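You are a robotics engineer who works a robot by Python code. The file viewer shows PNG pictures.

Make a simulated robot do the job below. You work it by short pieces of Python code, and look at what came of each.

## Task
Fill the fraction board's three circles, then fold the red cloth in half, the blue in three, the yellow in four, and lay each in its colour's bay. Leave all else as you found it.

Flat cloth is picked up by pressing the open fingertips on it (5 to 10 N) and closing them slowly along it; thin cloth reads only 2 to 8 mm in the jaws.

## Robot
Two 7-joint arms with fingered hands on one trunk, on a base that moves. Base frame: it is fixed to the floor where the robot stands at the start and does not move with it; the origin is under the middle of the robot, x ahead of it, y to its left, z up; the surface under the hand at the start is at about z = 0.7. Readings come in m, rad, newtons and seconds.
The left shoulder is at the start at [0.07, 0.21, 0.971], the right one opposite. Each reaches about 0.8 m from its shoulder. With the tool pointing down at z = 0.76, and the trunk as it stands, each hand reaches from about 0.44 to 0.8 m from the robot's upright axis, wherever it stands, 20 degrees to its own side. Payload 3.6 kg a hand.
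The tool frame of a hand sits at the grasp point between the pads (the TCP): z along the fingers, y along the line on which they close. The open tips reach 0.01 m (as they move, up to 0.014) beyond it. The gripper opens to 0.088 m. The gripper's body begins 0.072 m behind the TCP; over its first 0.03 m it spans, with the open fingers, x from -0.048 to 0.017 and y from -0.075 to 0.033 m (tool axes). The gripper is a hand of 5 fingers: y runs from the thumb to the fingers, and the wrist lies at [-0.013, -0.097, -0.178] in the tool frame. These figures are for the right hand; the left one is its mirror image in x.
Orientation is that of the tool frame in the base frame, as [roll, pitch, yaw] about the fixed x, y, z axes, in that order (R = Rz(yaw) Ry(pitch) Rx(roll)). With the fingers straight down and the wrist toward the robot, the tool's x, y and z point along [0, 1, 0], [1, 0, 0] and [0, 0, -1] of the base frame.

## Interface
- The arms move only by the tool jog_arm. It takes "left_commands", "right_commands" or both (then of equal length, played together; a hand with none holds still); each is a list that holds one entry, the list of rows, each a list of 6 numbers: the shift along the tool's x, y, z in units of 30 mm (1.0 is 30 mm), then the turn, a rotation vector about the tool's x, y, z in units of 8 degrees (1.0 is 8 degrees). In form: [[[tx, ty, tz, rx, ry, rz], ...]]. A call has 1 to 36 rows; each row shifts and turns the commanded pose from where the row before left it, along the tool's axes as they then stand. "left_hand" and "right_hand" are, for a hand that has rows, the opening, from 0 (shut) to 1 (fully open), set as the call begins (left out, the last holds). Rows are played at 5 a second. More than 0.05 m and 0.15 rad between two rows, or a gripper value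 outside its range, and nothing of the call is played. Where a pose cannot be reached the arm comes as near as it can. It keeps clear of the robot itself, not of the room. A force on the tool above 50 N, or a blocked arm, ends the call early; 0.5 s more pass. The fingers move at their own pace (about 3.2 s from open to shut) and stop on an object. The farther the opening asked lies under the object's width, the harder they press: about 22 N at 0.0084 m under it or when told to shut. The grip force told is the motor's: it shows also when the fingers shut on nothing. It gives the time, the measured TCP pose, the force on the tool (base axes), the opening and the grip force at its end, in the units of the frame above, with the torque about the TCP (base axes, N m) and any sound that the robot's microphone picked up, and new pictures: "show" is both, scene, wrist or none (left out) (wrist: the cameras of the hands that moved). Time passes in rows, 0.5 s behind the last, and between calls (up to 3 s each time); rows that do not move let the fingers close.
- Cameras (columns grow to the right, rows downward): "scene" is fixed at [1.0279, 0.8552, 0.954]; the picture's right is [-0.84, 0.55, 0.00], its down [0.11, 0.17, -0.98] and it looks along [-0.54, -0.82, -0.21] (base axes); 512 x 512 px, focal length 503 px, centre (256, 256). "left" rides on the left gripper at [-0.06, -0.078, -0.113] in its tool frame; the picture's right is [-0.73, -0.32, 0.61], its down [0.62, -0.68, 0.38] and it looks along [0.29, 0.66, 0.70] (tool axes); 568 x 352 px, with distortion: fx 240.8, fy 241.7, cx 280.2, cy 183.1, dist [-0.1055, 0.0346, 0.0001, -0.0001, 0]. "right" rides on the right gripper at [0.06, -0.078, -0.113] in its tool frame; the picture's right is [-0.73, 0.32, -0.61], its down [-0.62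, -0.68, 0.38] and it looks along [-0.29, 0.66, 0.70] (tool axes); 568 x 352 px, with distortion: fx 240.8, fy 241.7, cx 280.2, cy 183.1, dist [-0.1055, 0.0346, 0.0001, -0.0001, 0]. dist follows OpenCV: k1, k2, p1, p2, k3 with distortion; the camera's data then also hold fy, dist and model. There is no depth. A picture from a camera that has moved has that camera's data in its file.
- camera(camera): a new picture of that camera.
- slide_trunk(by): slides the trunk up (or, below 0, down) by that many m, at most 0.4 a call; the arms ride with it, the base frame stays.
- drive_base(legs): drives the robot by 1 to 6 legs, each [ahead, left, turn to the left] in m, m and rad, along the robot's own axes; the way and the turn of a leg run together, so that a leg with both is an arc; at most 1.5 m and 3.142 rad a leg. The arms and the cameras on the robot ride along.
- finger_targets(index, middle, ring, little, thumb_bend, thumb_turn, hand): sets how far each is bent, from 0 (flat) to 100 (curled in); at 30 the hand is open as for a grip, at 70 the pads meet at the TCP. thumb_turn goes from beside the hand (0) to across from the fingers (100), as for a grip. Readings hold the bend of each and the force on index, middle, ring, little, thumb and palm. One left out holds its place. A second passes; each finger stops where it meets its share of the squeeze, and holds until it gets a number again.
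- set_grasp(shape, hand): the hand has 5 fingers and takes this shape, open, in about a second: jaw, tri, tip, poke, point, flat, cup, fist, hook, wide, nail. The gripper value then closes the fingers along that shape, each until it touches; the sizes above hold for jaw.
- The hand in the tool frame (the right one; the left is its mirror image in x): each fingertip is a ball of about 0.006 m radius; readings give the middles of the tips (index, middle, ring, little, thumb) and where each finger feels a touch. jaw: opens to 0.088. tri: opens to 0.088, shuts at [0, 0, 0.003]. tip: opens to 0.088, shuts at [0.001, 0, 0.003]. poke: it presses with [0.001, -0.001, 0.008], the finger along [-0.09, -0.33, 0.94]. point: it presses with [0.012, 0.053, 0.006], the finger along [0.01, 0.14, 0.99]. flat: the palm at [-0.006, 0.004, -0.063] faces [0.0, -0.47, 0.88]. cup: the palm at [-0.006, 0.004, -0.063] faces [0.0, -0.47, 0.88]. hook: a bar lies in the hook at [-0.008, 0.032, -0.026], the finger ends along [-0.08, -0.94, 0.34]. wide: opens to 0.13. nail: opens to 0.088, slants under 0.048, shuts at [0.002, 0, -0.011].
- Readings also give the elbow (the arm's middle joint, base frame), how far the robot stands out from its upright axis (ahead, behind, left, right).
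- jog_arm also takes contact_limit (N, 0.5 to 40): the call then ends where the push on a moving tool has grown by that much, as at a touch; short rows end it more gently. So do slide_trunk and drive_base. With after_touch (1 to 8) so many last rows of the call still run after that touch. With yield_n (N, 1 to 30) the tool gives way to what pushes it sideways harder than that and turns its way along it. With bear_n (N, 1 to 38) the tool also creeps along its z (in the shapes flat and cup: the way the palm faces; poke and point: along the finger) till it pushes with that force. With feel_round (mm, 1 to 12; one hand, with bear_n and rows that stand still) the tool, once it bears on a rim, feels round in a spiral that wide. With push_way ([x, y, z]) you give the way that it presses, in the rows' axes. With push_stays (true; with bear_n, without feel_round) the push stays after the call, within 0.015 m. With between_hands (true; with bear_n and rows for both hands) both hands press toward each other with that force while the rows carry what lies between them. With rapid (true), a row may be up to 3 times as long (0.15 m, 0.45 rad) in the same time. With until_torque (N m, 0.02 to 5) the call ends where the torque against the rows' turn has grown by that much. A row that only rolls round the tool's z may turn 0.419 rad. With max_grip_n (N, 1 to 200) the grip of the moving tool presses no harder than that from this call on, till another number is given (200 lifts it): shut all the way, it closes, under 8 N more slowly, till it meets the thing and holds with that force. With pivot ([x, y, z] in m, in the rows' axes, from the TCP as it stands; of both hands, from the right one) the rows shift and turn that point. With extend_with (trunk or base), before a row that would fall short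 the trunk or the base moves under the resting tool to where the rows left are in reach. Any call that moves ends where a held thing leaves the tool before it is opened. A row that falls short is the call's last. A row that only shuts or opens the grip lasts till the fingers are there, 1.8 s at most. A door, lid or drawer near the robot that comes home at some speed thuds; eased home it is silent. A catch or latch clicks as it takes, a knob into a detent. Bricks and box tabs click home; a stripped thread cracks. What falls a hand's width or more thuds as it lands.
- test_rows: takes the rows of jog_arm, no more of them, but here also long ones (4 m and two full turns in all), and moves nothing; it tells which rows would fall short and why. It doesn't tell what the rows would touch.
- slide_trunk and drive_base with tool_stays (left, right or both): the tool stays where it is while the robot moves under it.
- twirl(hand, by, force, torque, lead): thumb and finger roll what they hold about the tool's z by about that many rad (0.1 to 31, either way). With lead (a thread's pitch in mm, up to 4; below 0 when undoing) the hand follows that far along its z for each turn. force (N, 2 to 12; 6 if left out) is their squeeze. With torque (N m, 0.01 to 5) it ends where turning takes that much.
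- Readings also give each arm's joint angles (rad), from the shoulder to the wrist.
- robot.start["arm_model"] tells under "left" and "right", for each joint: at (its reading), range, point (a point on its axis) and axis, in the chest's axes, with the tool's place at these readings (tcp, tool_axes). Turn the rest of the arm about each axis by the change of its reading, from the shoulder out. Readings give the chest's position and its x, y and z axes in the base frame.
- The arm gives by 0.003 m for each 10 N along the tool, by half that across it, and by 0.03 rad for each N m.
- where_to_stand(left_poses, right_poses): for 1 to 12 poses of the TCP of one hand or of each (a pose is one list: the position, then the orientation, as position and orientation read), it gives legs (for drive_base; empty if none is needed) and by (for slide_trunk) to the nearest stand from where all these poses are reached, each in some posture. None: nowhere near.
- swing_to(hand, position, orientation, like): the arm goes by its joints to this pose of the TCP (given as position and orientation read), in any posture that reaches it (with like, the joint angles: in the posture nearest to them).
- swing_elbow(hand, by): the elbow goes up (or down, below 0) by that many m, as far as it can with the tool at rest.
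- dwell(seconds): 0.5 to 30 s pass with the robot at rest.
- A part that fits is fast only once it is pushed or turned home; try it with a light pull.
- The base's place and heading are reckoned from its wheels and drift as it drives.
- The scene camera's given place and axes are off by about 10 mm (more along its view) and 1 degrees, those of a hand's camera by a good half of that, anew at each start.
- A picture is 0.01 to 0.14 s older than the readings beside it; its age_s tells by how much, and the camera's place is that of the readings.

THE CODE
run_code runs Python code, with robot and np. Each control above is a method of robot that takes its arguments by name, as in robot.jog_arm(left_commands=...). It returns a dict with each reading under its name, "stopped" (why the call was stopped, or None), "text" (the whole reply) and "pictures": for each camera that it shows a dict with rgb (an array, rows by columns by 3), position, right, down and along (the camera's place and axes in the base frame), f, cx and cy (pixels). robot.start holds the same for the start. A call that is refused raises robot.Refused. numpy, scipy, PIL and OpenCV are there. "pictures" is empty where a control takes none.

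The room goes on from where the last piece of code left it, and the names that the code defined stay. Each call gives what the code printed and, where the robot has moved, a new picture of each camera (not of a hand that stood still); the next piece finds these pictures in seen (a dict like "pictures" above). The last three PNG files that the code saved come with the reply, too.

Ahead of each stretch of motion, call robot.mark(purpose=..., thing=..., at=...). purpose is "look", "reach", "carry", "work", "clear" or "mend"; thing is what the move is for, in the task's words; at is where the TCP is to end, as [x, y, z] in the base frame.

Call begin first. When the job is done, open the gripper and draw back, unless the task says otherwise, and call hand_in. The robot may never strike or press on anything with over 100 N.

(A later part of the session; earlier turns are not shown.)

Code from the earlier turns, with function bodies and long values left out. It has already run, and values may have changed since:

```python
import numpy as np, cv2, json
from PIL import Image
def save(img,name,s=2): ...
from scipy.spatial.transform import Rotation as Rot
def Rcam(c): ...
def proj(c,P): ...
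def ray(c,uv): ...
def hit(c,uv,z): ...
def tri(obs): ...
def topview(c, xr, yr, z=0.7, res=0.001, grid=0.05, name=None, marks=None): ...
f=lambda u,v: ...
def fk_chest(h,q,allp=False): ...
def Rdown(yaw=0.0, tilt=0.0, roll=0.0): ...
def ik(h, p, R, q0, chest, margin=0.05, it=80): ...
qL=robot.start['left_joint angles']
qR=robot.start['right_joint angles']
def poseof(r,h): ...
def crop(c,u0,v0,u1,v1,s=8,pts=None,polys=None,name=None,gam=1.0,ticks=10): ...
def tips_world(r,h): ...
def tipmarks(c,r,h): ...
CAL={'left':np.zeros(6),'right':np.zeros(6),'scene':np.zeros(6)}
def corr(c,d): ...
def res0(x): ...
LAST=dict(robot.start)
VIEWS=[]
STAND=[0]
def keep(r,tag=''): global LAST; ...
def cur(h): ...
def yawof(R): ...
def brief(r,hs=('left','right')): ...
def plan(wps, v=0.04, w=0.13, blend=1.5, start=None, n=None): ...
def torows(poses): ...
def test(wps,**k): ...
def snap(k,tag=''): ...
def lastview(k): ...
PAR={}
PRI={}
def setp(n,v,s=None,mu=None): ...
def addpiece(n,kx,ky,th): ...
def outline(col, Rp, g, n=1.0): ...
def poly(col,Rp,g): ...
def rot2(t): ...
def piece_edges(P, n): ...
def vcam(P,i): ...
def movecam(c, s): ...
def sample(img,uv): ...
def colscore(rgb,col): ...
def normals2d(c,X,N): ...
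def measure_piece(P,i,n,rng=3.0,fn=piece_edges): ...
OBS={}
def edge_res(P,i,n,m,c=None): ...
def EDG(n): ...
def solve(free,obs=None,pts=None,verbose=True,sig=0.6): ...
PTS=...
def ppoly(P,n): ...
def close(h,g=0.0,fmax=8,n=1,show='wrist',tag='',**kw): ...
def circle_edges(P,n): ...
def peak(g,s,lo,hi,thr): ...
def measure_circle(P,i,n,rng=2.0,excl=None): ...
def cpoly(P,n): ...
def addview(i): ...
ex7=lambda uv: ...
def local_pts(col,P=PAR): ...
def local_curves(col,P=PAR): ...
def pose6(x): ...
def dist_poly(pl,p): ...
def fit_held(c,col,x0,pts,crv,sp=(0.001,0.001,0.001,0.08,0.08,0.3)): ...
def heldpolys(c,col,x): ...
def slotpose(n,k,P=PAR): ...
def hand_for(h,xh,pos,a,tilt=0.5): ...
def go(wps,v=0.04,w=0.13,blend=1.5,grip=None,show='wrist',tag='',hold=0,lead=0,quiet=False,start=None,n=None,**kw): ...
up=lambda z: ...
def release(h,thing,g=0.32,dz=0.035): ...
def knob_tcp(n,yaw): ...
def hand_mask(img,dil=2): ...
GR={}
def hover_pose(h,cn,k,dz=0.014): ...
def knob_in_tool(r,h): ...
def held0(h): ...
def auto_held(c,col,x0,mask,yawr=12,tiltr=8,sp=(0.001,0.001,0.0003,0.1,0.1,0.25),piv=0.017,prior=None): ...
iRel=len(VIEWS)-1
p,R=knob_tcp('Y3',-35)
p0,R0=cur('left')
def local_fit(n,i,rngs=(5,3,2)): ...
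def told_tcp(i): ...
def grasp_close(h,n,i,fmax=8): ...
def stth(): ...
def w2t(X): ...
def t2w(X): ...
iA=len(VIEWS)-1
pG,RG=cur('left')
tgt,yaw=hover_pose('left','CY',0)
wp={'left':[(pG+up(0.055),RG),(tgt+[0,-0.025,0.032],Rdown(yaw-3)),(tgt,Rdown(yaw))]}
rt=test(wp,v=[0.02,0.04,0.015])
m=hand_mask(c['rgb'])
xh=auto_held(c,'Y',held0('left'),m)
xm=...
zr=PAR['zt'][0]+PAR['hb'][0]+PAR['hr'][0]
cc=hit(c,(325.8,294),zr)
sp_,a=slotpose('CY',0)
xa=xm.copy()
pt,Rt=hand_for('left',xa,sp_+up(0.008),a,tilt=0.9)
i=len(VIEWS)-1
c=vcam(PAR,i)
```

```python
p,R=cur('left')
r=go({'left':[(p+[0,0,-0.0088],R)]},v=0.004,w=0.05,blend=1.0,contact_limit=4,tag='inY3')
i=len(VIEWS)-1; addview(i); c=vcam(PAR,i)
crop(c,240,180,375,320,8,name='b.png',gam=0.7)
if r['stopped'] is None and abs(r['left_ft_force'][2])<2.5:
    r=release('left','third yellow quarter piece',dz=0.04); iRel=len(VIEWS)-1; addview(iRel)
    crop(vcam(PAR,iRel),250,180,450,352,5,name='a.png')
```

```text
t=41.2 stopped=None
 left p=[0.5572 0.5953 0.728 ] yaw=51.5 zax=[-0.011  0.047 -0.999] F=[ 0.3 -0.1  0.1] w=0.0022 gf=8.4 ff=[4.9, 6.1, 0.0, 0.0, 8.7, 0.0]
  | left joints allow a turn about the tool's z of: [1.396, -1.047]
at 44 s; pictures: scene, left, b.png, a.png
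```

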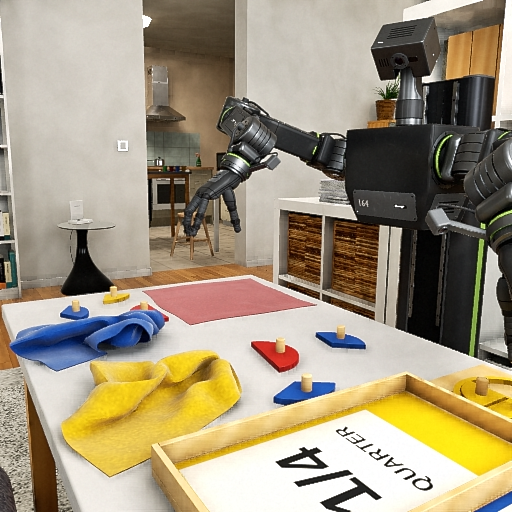

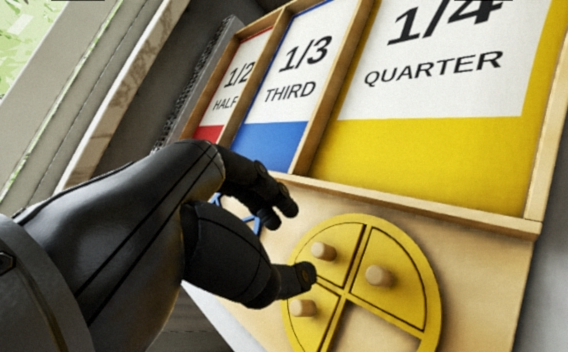

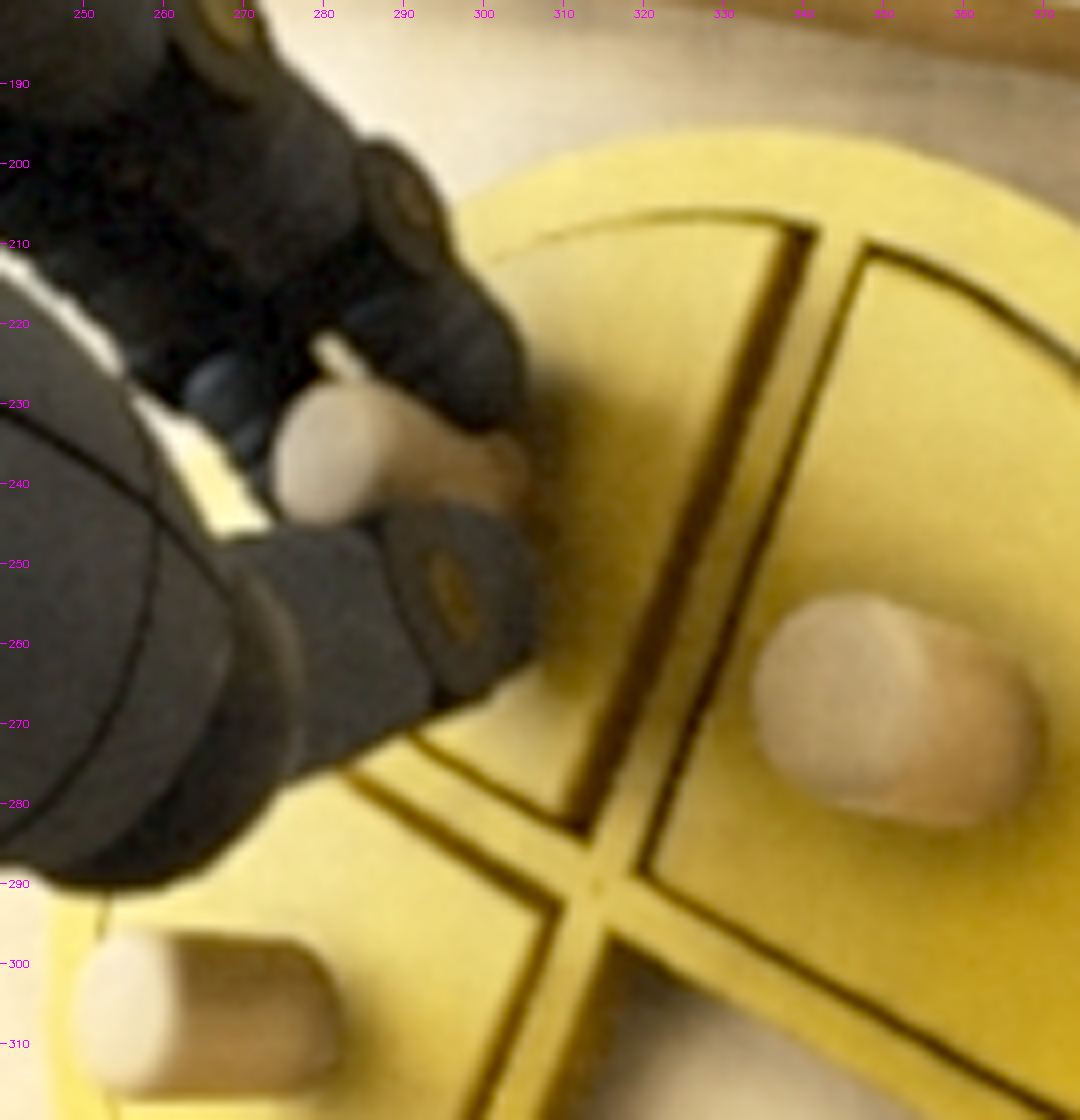

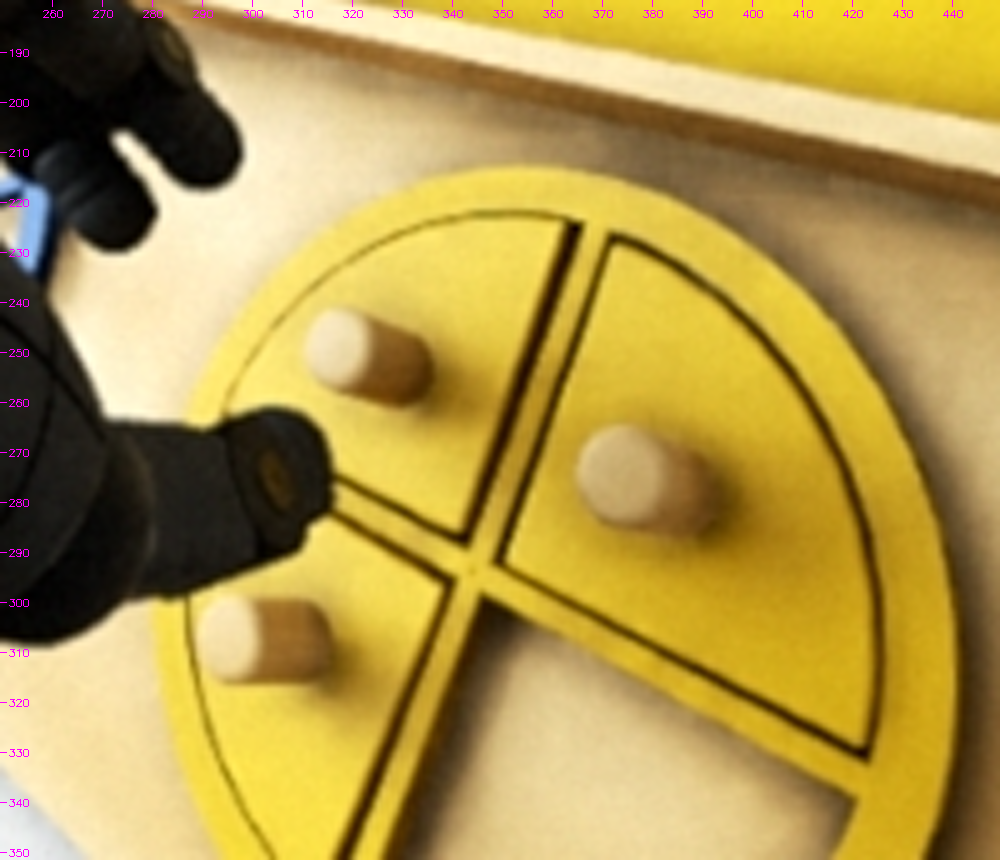

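```python
ims=[]
for i in (2,12):
    ims.append(topview(vcam(PAR,i),(-0.1,0.7),(-0.5,0.7),z=0.0,res=0.002,grid=0.1))
Image.fromarray(np.hstack(ims)).save('a.png')
topview(vcam(PAR,iRel),(0.42,0.98),(0.42,1.1),z=0.709,res=0.0006,grid=0.02,name='b.png')
topview(vcam(PAR,0),(0.70,0.82),(-0.16,0.0),z=0.7078,res=0.0003,grid=0.01,name='c.png')
print(tri([(vcam(PAR,0),(113.3,286.5))]) if False else hit(vcam(PAR,0),(113.3,286.6),0.7254))
def yawrange(h,x,y,base,zc=0.97):
    sy=0.21 if h=='left' else -0.21; ok=[]
    y0=int(round(np.degrees(np.arctan2(y-base[1]-sy,x-base[0]-0.07))/10))*10
    q0,e=ik(h,[x,y,0.73],Rdown(y0),qL if h=='left' else qR,(base[0],base[1],zc,0),margin=0.1)
    for sg in (1,-1):
        q=q0
        for yaw in range(y0,sg*181,sg*10):
            q,e=ik(h,[x,y,0.73],Rdown(yaw),q,(base[0],base[1],zc,0),it=30,margin=0.1)
            if e<1e-3: ok.append(yaw)
            else: break
    return (min(ok),max(ok)) if ok else None
for base in ((0.11,0.0),(0.11,0.1),(0.11,0.25),(0.11,0.35),(0.11,0.45),(0.11,0.55)):
    print(base)
    print('  L',{n:yawrange('left',*xy,base) for n,xy in dict(B3=(0.84,-0.011),R2=(0.744,0.054),R1=(0.655,0.323),B1=(0.548,0.325),B2=(0.7,0.435),CB=(0.54,0.745),CR=(0.546,0.94)).items()})
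    print('  R',{n:yawrange('right',*xy,base) for n,xy in dict(B3=(0.84,-0.011),Y4=(0.755,-0.075),sY=(0.515,0.556),sB=(0.526,0.72),B1=(0.548,0.325),B2=(0.7,0.435)).items()})
```

```text
[ 0.7547 -0.0746  0.7254]
(0.11, 0.0)
  L {'B3': None, 'R2': (-90, 60), 'R1': (-100, 70), 'B1': (-110, 30), 'B2': (-60, 80), 'CB': (10, 110), 'CR': None}
  R {'B3': (0, 20), 'Y4': (-60, 90), 'sY': None, 'sB': None, 'B1': None, 'B2': None}
(0.11, 0.1)
  L {'B3': None, 'R2': (-80, 40), 'R1': (-110, 70), 'B1': (-140, 30), 'B2': (-80, 70), 'CB': (-40, 90), 'CR': None}
  R {'B3': (-30, 40), 'Y4': (-70, 80), 'sY': None, 'sB': None, 'B1': (20, 120), 'B2': None}
(0.11, 0.25)
  L {'B3': None, 'R2': None, 'R1': (-120, 70), 'B1': (-160, 90), 'B2': (-100, 70), 'CB': (-70, 50), 'CR': (-20, 110)}
  R {'B3': (-50, 30), 'Y4': (-80, 70), 'sY': None, 'sB': None, 'B1': (-40, 150), 'B2': (10, 70)}
(0.11, 0.35)
  L {'B3': None, 'R2': None, 'R1': (-120, 50), 'B1': (-160, 60), 'B2': (-110, 60), 'CB': (-100, 40), 'CR': (-50, 70)}
  R {'B3': (-50, 10), 'Y4': (-90, 40), 'sY': (10, 140), 'sB': None, 'B1': (-80, 160), 'B2': (-30, 100)}
(0.11, 0.45)
  L {'B3': None, 'R2': None, 'R1': (-110, 20), 'B1': (-150, 20), 'B2': (-110, 50), 'CB': (-120, 30), 'CR': (-70, 50)}
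  R {'B3': None, 'Y4': (-80, 10), 'sY': (-20, 160), 'sB': (40, 100), 'B1': (-80, 160), 'B2': (-60, 110)}
(0.11, 0.55)
  L {'B3': None, 'R2': None, 'R1': (-80, -30), 'B1': (-120, -20), 'B2': (-100, 20), 'CB': (-150, 40), 'CR': (-100, 40)}
  R {'B3': None, 'Y4': None, 'sY': (-70, 170), 'sB': (0, 150), 'B1': (-30, 140), 'B2': (-60, 110)}
at 44 s; pictures: a.png, b.png, c.png
```

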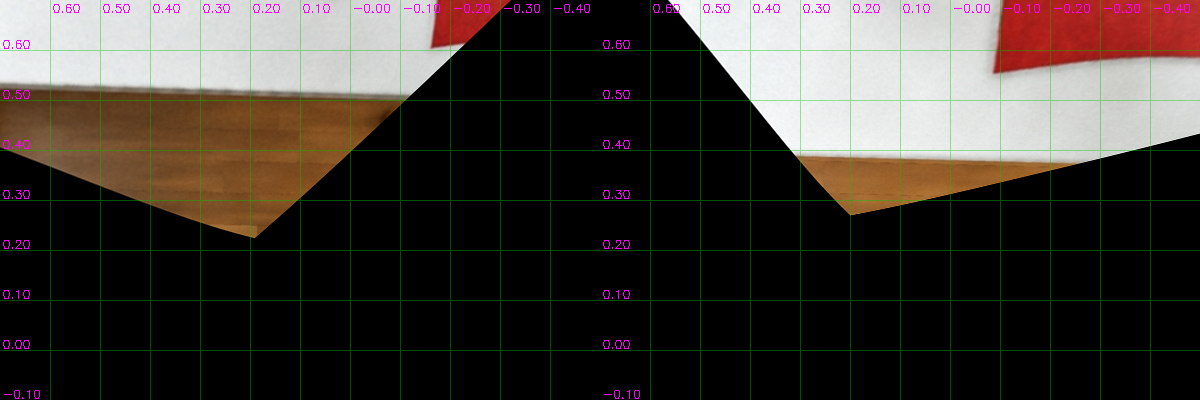

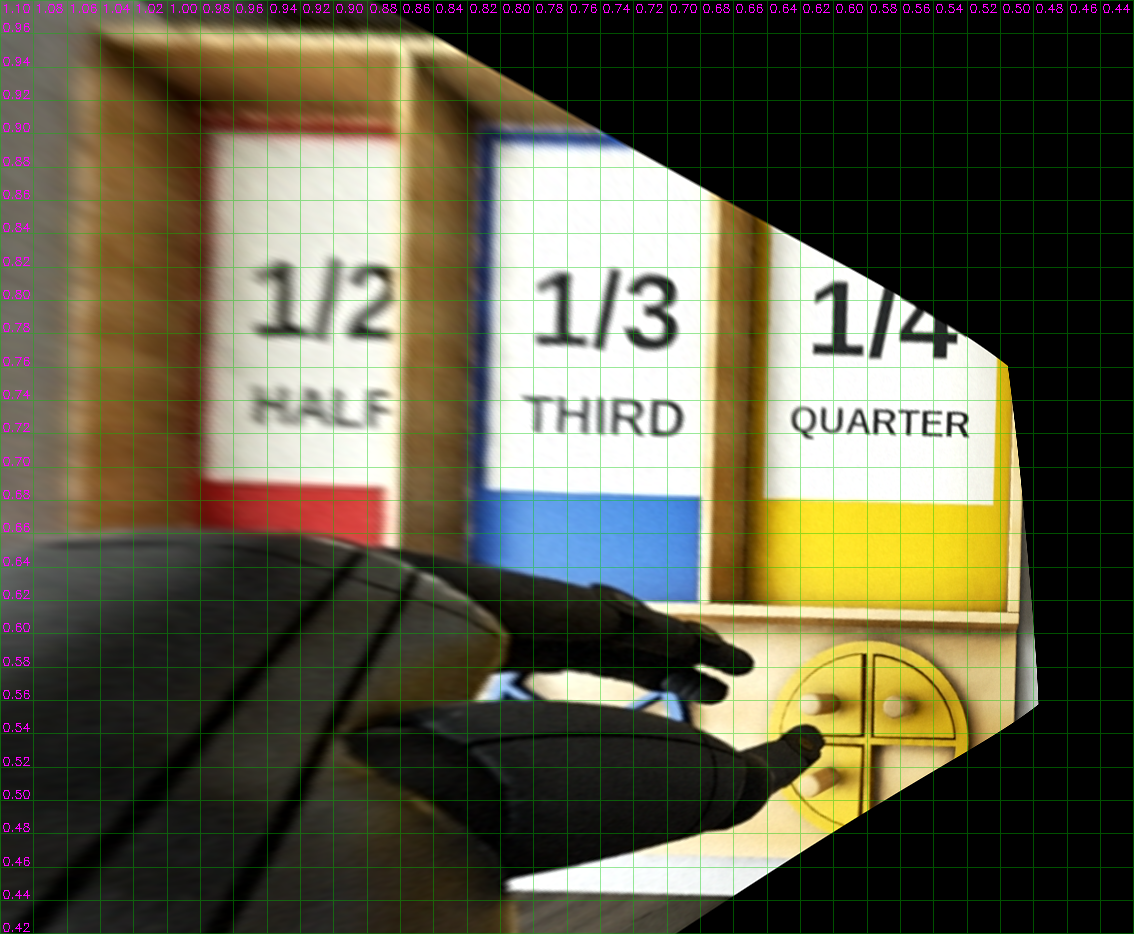

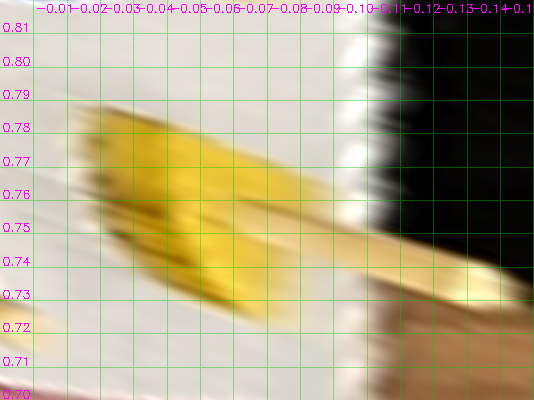

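```python
for i,v in enumerate(VIEWS): print(i,v['cam'],v['tag'],end=' | ')
crop(vcam(PAR,7),0,0,284,352,3,name='a.png',gam=0.7,ticks=20)
crop(vcam(PAR,iRel),0,0,284,352,3,name='b.png',gam=0.7,ticks=20)
crop(vcam(PAR,2),0,0,284,352,3,name='c.png',gam=0.7,ticks=20)
```

```text
0 scene start | 1 right start | 2 left start | 3 scene overY1 | 4 left overY1 | 5 left atY1 | 6 left gripY1 | 7 left hoverY1 | 8 left hoverY1b | 9 left nearY1 | 10 left inY1 | 11 left released | 12 left atY2 | 13 left gripY2 | 14 left hoverY2 | 15 left nearY2 | 16 left inY2 | 17 scene  | 18 left released | 19 left atY3 | 20 left gripY3 | 21 left hoverY3 | 22 left nearY3 | 23 left inY3 | 24 left released |
at 44 s; pictures: a.png, b.png, c.png
```

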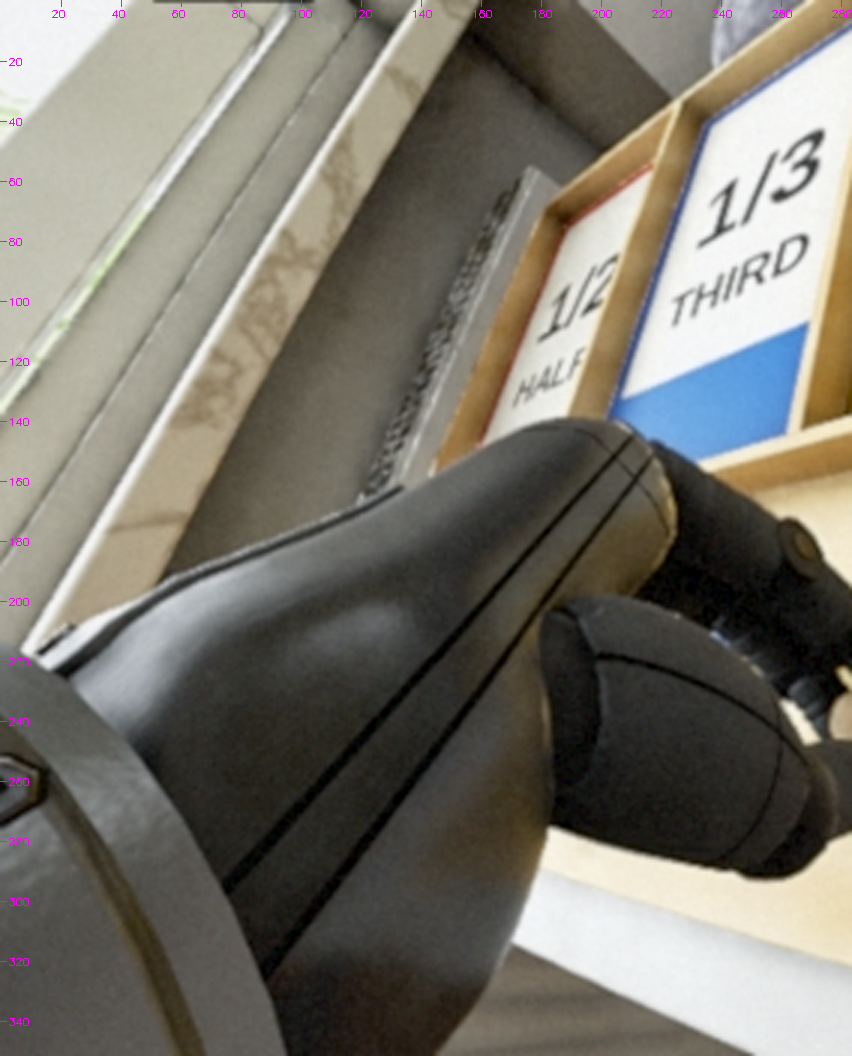

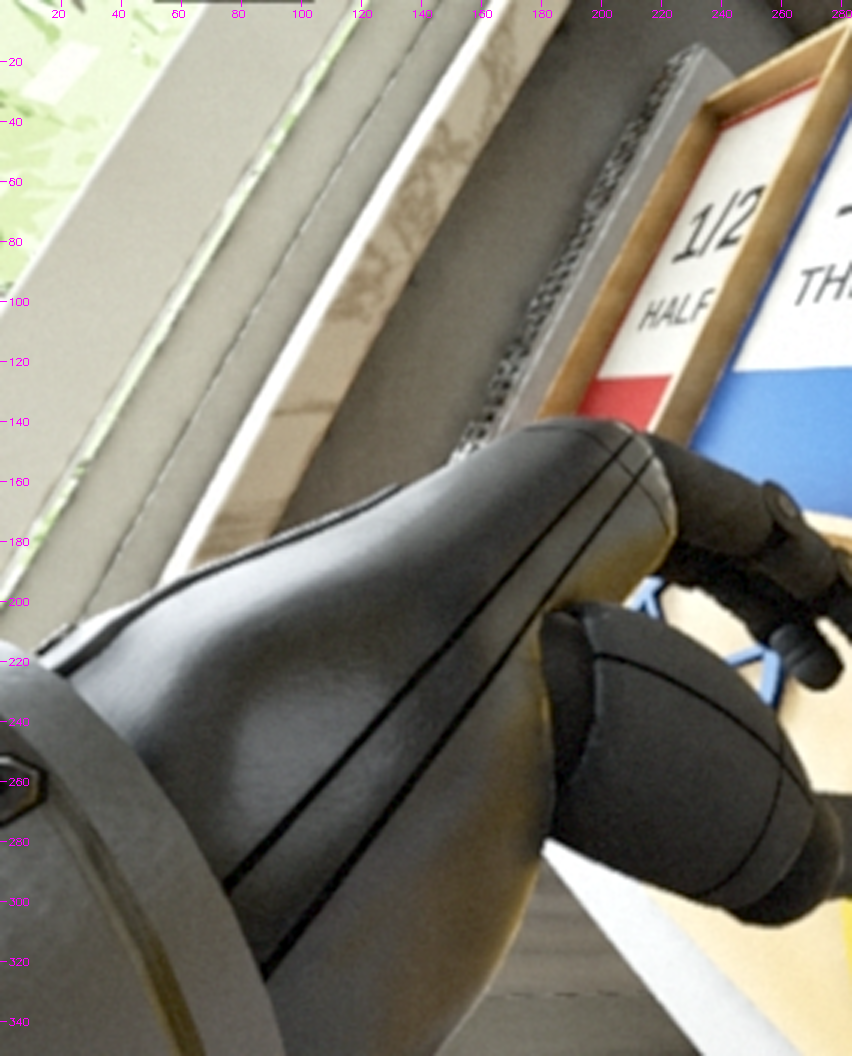

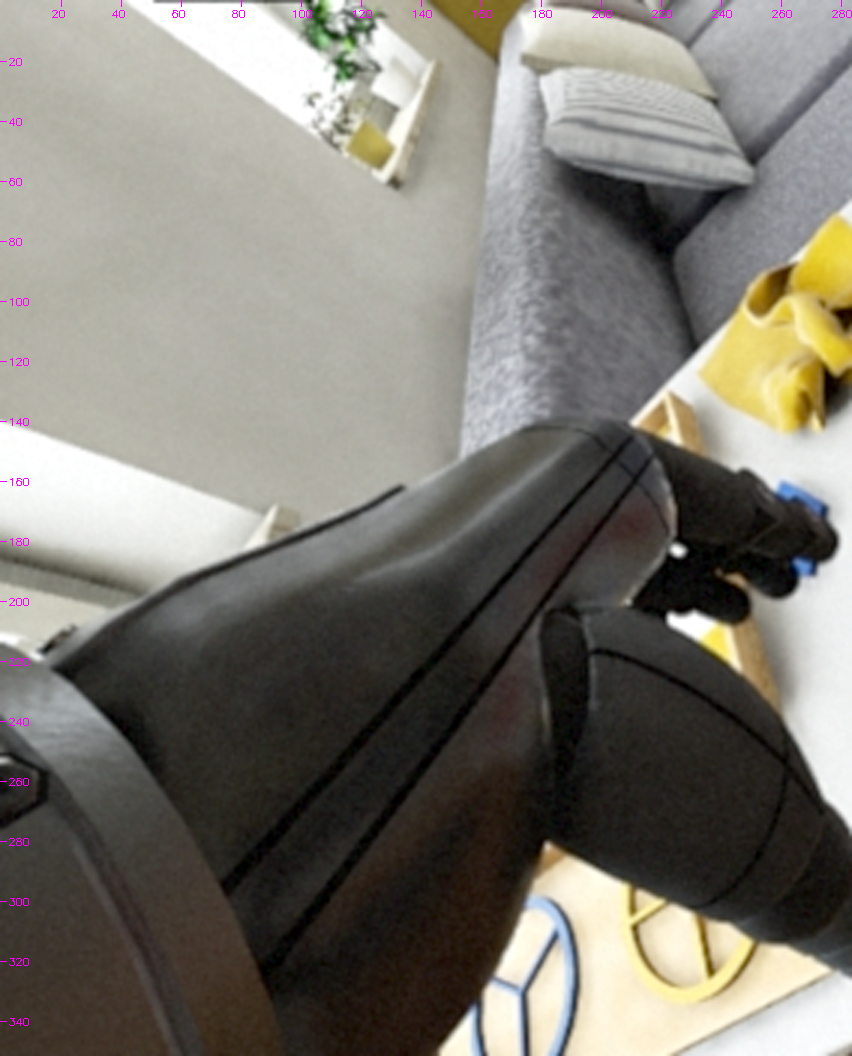

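```python
crop(vcam(PAR,14),0,0,284,352,3,name='a.png',gam=0.7,ticks=20)
crop(vcam(PAR,4),0,0,284,352,3,name='b.png',gam=0.7,ticks=20)
# sill's top front edge as a line along x: intersect the planes of two views
def lineplane(c,a,b):
    n=np.cross(ray(c,a)[0],ray(c,b)[0]); n/=np.linalg.norm(n); return n,n@c['position']
A=[lineplane(vcam(PAR,7),(137,8),(14,216)),lineplane(vcam(PAR,24),(171,0),(62,191))]
print(A)
for x in (0.5,0.9):
    print(x,np.linalg.solve([A[0][0][1:],A[1][0][1:]],[A[0][1]-A[0][0][0]*x,A[1][1]-A[1][0][0]*x]))
print('crack',tri([(vcam(PAR,7),(37,175)),(vcam(PAR,24),(91,137))]))
print('radiator',tri([(vcam(PAR,7),(176,55)),(vcam(PAR,24),(231,14))]))
print('tray',tri([(vcam(PAR,7),(181.5,68)),(vcam(PAR,24),(234,33.5))]))
```

```text
[(array([-0.0014,  0.0159,  0.9999]), np.float64(0.8712836661436115)), (array([0.0032, 0.0408, 0.9992]), np.float64(0.9008764852216293))]
0.5 [1.1165 0.8544]
0.9 [1.0422 0.8561]
crack (array([0.5842, 0.9966, 0.8579]), [array([-0.7, -0.1]), array([0.6, 0.2])])
radiator (array([0.9931, 1.0399, 0.7371]), [array([-0.6, -0.2]), array([0.6, 0.3])])
tray (array([0.9113, 0.9759, 0.7295]), [array([-0.3, -0.1]), array([0.3, 0.2])])
at 44 s; pictures: a.png, b.png
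```

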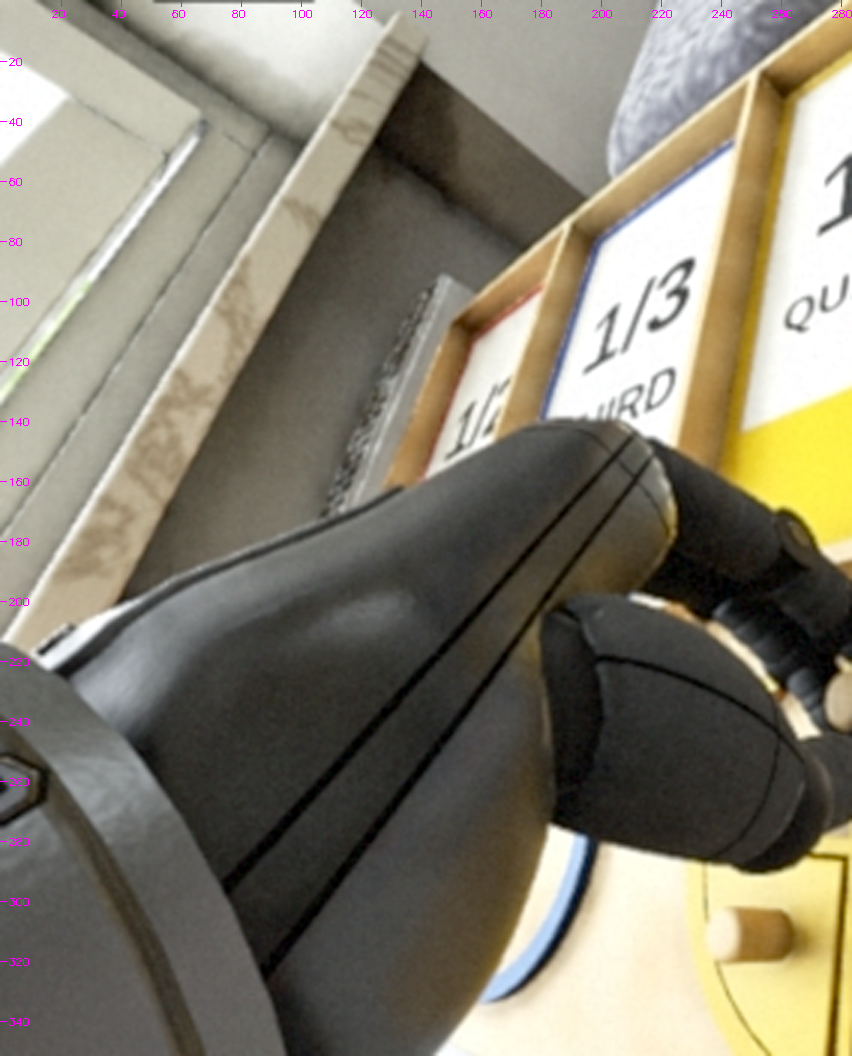

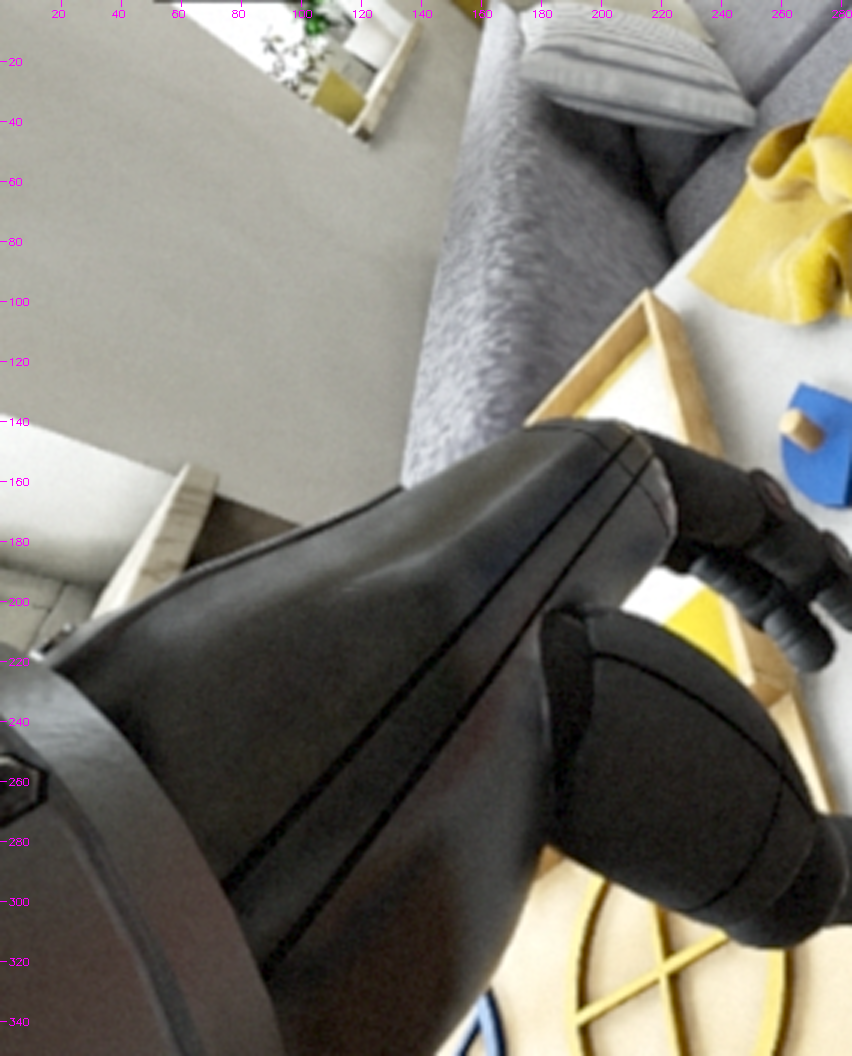

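```python
print('corner',tri([(vcam(PAR,14),(133,4)),(vcam(PAR,4),(63,154)),(vcam(PAR,2),(91,168))]))
print('corner low',tri([(vcam(PAR,14),(143,13)),(vcam(PAR,4),(73,159)),(vcam(PAR,2),(99.5,172))]))
print('wall',tri([(vcam(PAR,14),(140,20)),(vcam(PAR,4),(71.5,164))]))
print('mark',tri([(vcam(PAR,14),(79,103)),(vcam(PAR,7),(113,55)),(vcam(PAR,24),(167,22))]))
print('mark2',tri([(vcam(PAR,14),(24,189)),(vcam(PAR,7),(62,140)),(vcam(PAR,24),(113,103))]))
print('far sill',tri([(vcam(PAR,2),(131,62)),(vcam(PAR,4),(121,47))]))
print(LAST['stands out'],LAST['left_elbow'],LAST['left_joint angles'])
```

```text
corner (array([1.1976, 1.0096, 0.8591]), [array([-0.4, -0.4]), array([0.4, 0.5]), array([-0. , -0.3])])
corner low (array([1.178 , 0.9957, 0.832 ]), [array([-0.6, -0.2]), array([0.6, 0.3]), array([ 0. , -0.2])])
wall (array([1.2271, 1.0614, 0.8247]), [array([ 0., -0.]), array([-0.,  0.])])
mark (array([0.8108, 0.9476, 0.849 ]), [array([-0.9, -0.7]), array([1.2, 0.9]), array([-0.3, -0. ])])
mark2 (array([0.6567, 1.0193, 0.8521]), [array([-0.1,  0.2]), array([-0.8, -0.3]), array([0.8, 0.2])])
far sill (array([2.3787, 1.0036, 0.8387]), [array([-0.2,  0.1]), array([ 0.2, -0.1])])
[0.63, 0.27, 0.64, 0.36] [0.199, 0.489, 0.997] [1.887, 1.211, -2.112, 1.258, 1.121, -1.031, 1.122]
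at 44 s; pictures: none, as the robot has not moved
```

```python
def drive(legs,**kw):
    STAND[0]+=1; prev=PAR.get('st%d'%(STAND[0]-1),np.zeros(3))
    r=keep(robot.drive_base(legs=legs,**kw),'drive'); setp('st%d'%STAND[0],prev,[0.01,0.01,0.02]); brief(r); print(r['robot x, y, heading'],'stands out',r['stands out']); return r
robot.mark(purpose='reach',thing='far blue third piece',at=[0.84,-0.011,0.721])
r=keep(robot.set_grasp(shape='tri',hand='right'))
r=drive([[0.115,0.10,0.0]])
p=np.r_[PAR['B3'][:2],0.775]
wp={'right':[(p,Rdown(-3))]}
rt=test(wp); assert 'every row is in reach' in rt['text']
test({'right':[(p,Rdown(-3)),(p-up(0.054),Rdown(-3))]})
r=go(wp,grip={'right':0.33},tag='overB3',hold=2)
i=len(VIEWS)-1; addview(i); c=vcam(PAR,i)
crop(c,100,60,400,352,4,tipmarks(c,LAST,'right'),polys=[proj(c,q) for n in ('B3','R2') for q in ppoly(PAR,n)],name='a.png')
```

```text
t=47.1 stopped=None
 left p=[0.6721 0.6952 0.7684] yaw=51.2 zax=[-0.011  0.047 -0.999] F=[ 0.3 -0.2  0.2] w=0.0266 gf=0.1 ff=[0.1, 0.0, 0.0, 0.0, 0.0, 0.0]
 right p=[0.6819 0.0832 0.8275] yaw=-0.2 zax=[-0.002  0.    -1.   ] F=[ 0.2 -0.2 -0.3] w=0.0866 gf=0.0 ff=[0.1, 0.1, 0.0, 0.1, 0.0, 0.0]
[0.1161, 0.1015, 0.002] stands out [0.63, 0.27, 0.64, 0.36]
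7 rows: every row is in reach
right fingertips at the last pose, as now bent (base frame): [[0.889, -0.007, 0.774], [0.889, -0.021, 0.773], [0.833, -0.032, 0.822], [0.831, -0.042, 0.828], [0.79, -0.009, 0.775]]
8 rows: every row is in reach
right fingertips at the last pose, as now bent (base frame): [[0.889, -0.007, 0.72], [0.89, -0.021, 0.719], [0.833, -0.032, 0.768], [0.831, -0.042, 0.774], [0.79, -0.008, 0.721]]
t=49.9 stopped=None
 right p=[ 0.8396 -0.0109  0.7752] yaw=-2.8 zax=[ 0.002  0.002 -1.   ] F=[0.  0.1 0.1] w=0.0274 gf=0.1 ff=[0.1, 0.0, 0.1, 0.0, 0.1, 0.0]
  | right joints allow a turn about the tool's z of: [0.698, -0.873]
at 50 s; pictures: scene, right, left, a.png
```

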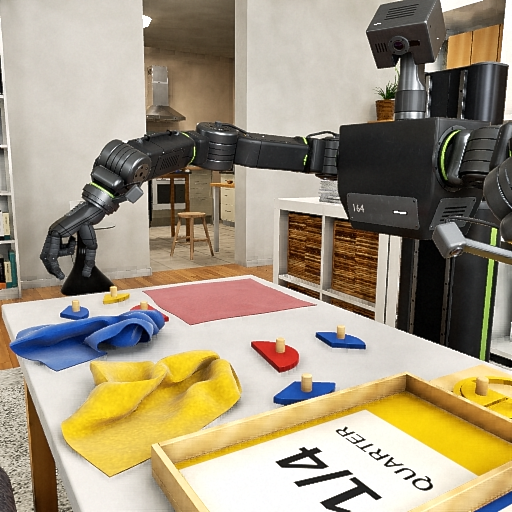

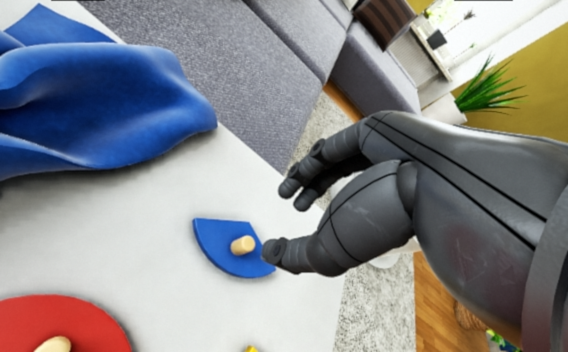

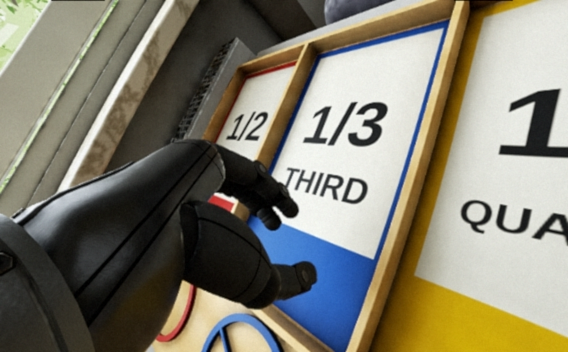

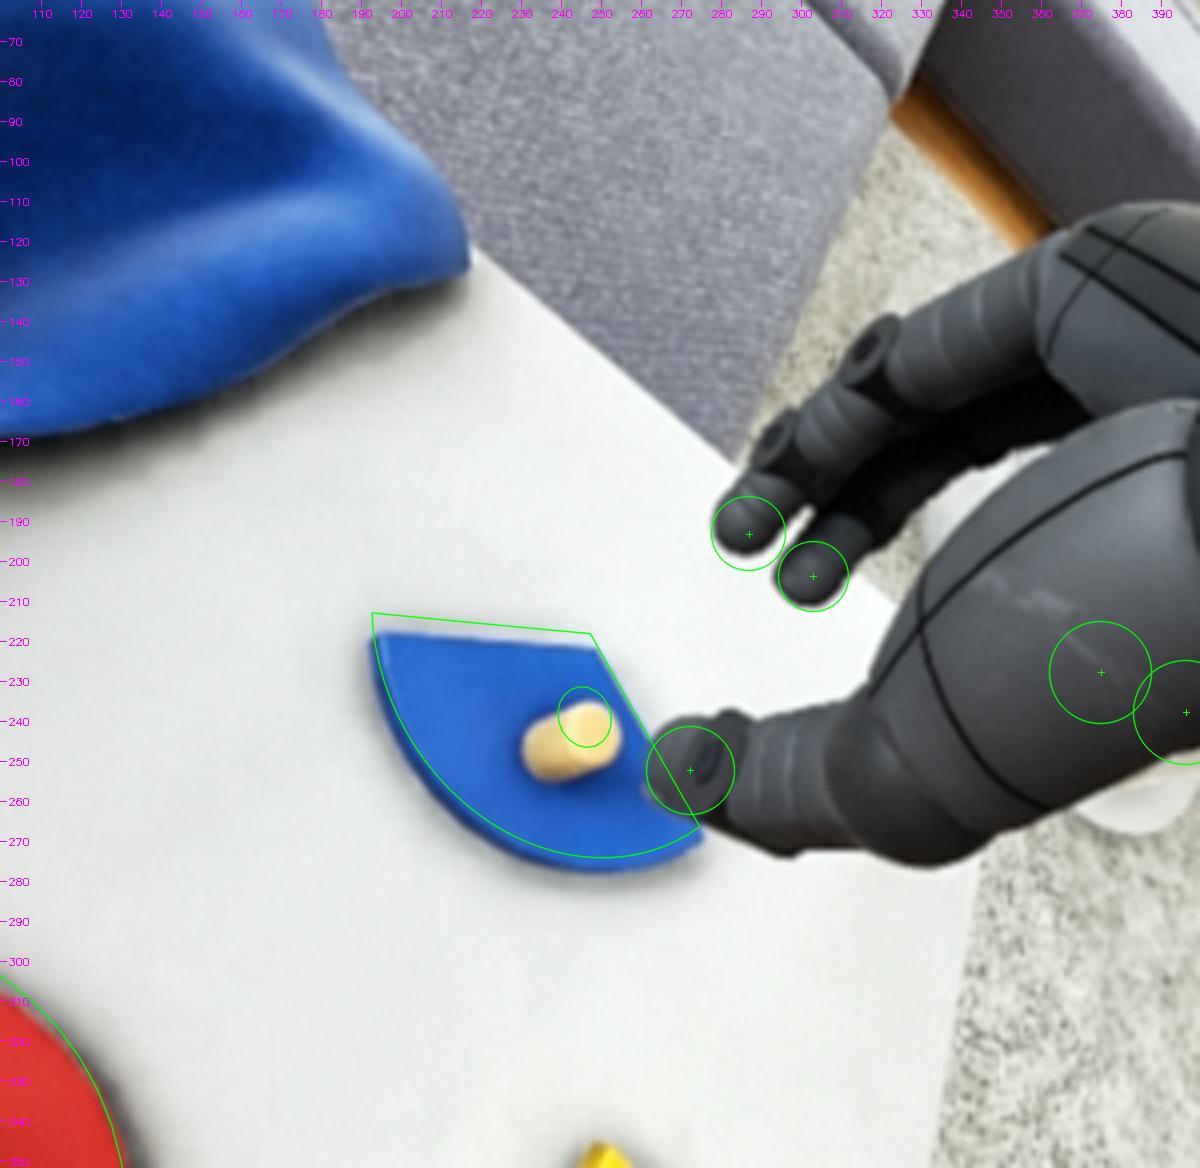

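```python
iA=len(VIEWS)-1; print(VIEWS[iA]['cam'])
T1=tips_world(LAST,'right')
def addtip(i,j,uv,s=1.2):
    v=VIEWS[i]; X=tips_world(v['r'],v['cam'])[j]; st='st%d'%v['stand']
    def fX(P,X=X,st=st):
        if st not in P: return X
        s=P[st]; c0=np.array([0.6,0.5,0]); return Rot.from_euler('z',s[2]).as_matrix()@(X-c0)+c0+[s[0],s[1],0]
    PTS.append((i,fX,np.array(uv,float),s))
addtip(iA,0,(286.3,190.7)); addtip(iA,1,(301.8,203.8))
PRI['st1']=(np.zeros(3),np.array([0.004,0.004,0.004]))
for k in [k for k in OBS if k[0]==12]: del OBS[k]
PAR['Y3']=np.array([0.6543,0.1926,-0.7414])
for rng in (6,3,2):
    for n in ('B3','R2'): OBS[(iA,n)]=measure_piece(PAR,iA,n,rng)
    solve(['right','st1','B3','R2','v1','v%d'%iA],obs={k:m for k,m in OBS.items() if k[0] in(1,iA) or k[1] in('B3','R2')},verbose=rng==2)
local_fit('B3',iA,(2,))
def knob_tcp(n,yaw):
    R=Rdown(yaw); return w2t(np.r_[PAR[n][:2],0.7210])+R@[0,0.0006,0],R
p,R=knob_tcp('B3',-3); print(p)
r=go({'right':[(p+up(0.02),R),(p,R)]},v=[0.025,0.014],tag='atB3')
iA=len(VIEWS)-1; local_fit('B3',iA)
c=vcam(PAR,iA); crop(c,200,150,360,300,7,tipmarks(corr(VIEWS[iA]['c'],CAL['right']),LAST,'right'),polys=[proj(c,q) for q in ppoly(PAR,'B3')],name='a.png')
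print(cur('right')[1].T@(w2t(np.r_[PAR['B3'][:2],0.717])-cur('right')[0]))
```

```text
right
right [-0.0029  0.0066  0.0056 -0.0043  0.0066 -0.0004] +- [0.0008 0.0008 0.0007 0.0032 0.0028 0.0024]
st1 [0.0017 0.0032 0.0008] +- [0.0014 0.0009 0.0027]
B3 [ 0.8405 -0.0108  3.1406] +- [0.0003 0.0004 0.0065]
R2 [0.7443 0.0536 0.0023] +- [0.0002 0.0003 0.0058]
v1 [-0.0002 -0.0001  0.     -0.0006  0.0006  0.    ] +- [0.0005 0.0005 0.0005 0.0019 0.0019 0.0019]
v26 [ 0.0001  0.0002  0.      0.0004 -0.0004 -0.    ] +- [0.0005 0.0005 0.0005 0.0019 0.0019 0.0019]
{(0, 'R2'): (11, 0.12), (0, 'B3'): (35, 0.17), (1, 'Y3'): (31, 0.3), (1, 'R2'): (48, 0.1), (1, 'B3'): (39, 0.09), (2, 'R2'): (37, 0.27), (26, 'B3'): (47, 0.24), (26, 'R2'): (19, 0.25)}
B3 local fit [ 0.8405 -0.0108  3.1423] moved [ 0.     -0.      0.0018] 47 rms 0.24
[ 0.839  -0.0142  0.721 ]
t=51.5 stopped=None
 right p=[ 0.8391 -0.0141  0.7214] yaw=-3.2 zax=[-0.     0.002 -1.   ] F=[-0.1 -0.1 -0.7] w=0.0274 gf=0.1 ff=[0.0, 0.0, 0.0, 0.0, 0.0, 0.0]
  | right joints allow a turn about the tool's z of: [0.698, -0.698]
B3 local fit [ 0.8405 -0.0101  3.1402] moved [ 0.      0.0007 -0.0022] 27 rms 0.36
[ 0.0006 -0.0007  0.0044]
at 51 s; pictures: scene, right, a.png
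```

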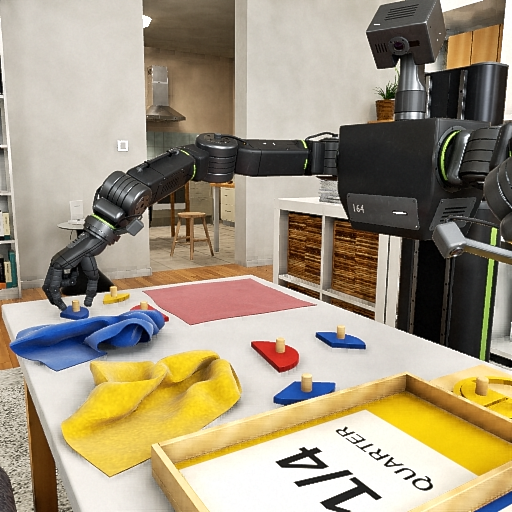

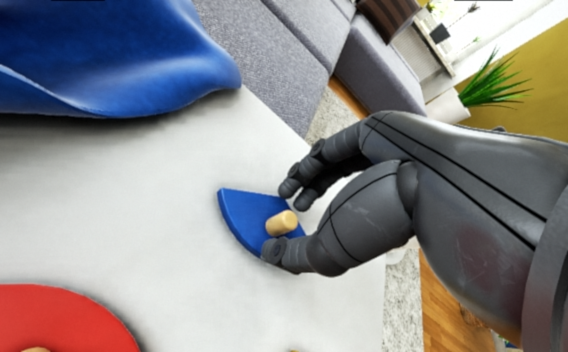

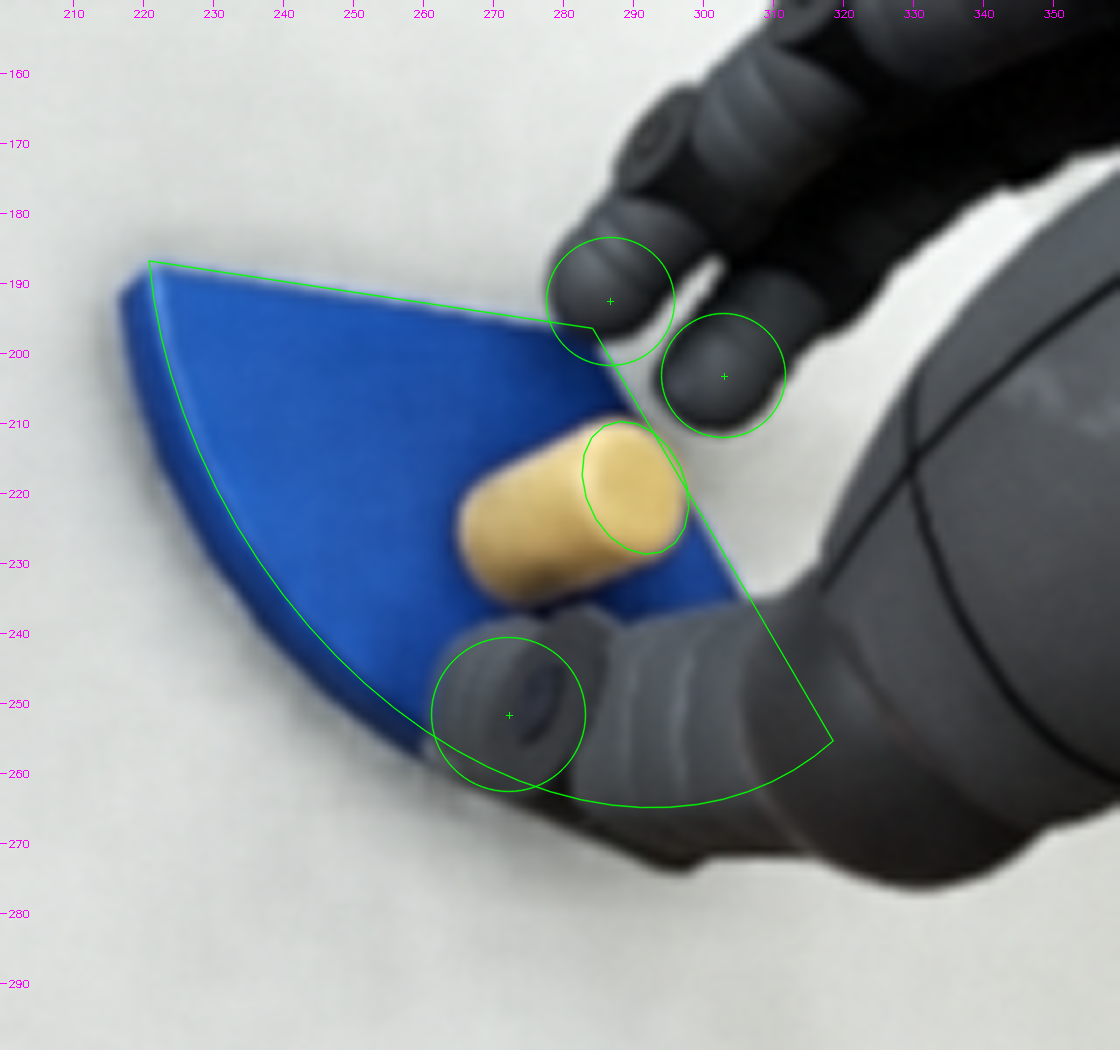

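```python
grasp_close('right','B3',iA)
snap('left','tray'); iT=len(VIEWS)-1; addview(iT)
topview(vcam(PAR,iT),(0.44,0.98),(0.5,1.06),z=0.7139,res=0.0005,grid=0.02,name='a.png')
```

```text
knob off by [ 0.0006 -0.0001  0.    ]
t=53.4 stopped=None
 right p=[ 0.8391 -0.0141  0.7213] yaw=-3.3 zax=[-0.     0.002 -1.   ] F=[-0.1 -0.2 -0.2] w=0.0022 gf=8.2 ff=[3.4, 5.3, 0.0, 0.1, 7.7, 0.0]
  | right joints allow a turn about the tool's z of: [0.698, -0.698]
at 53 s; pictures: scene, right, a.png
```

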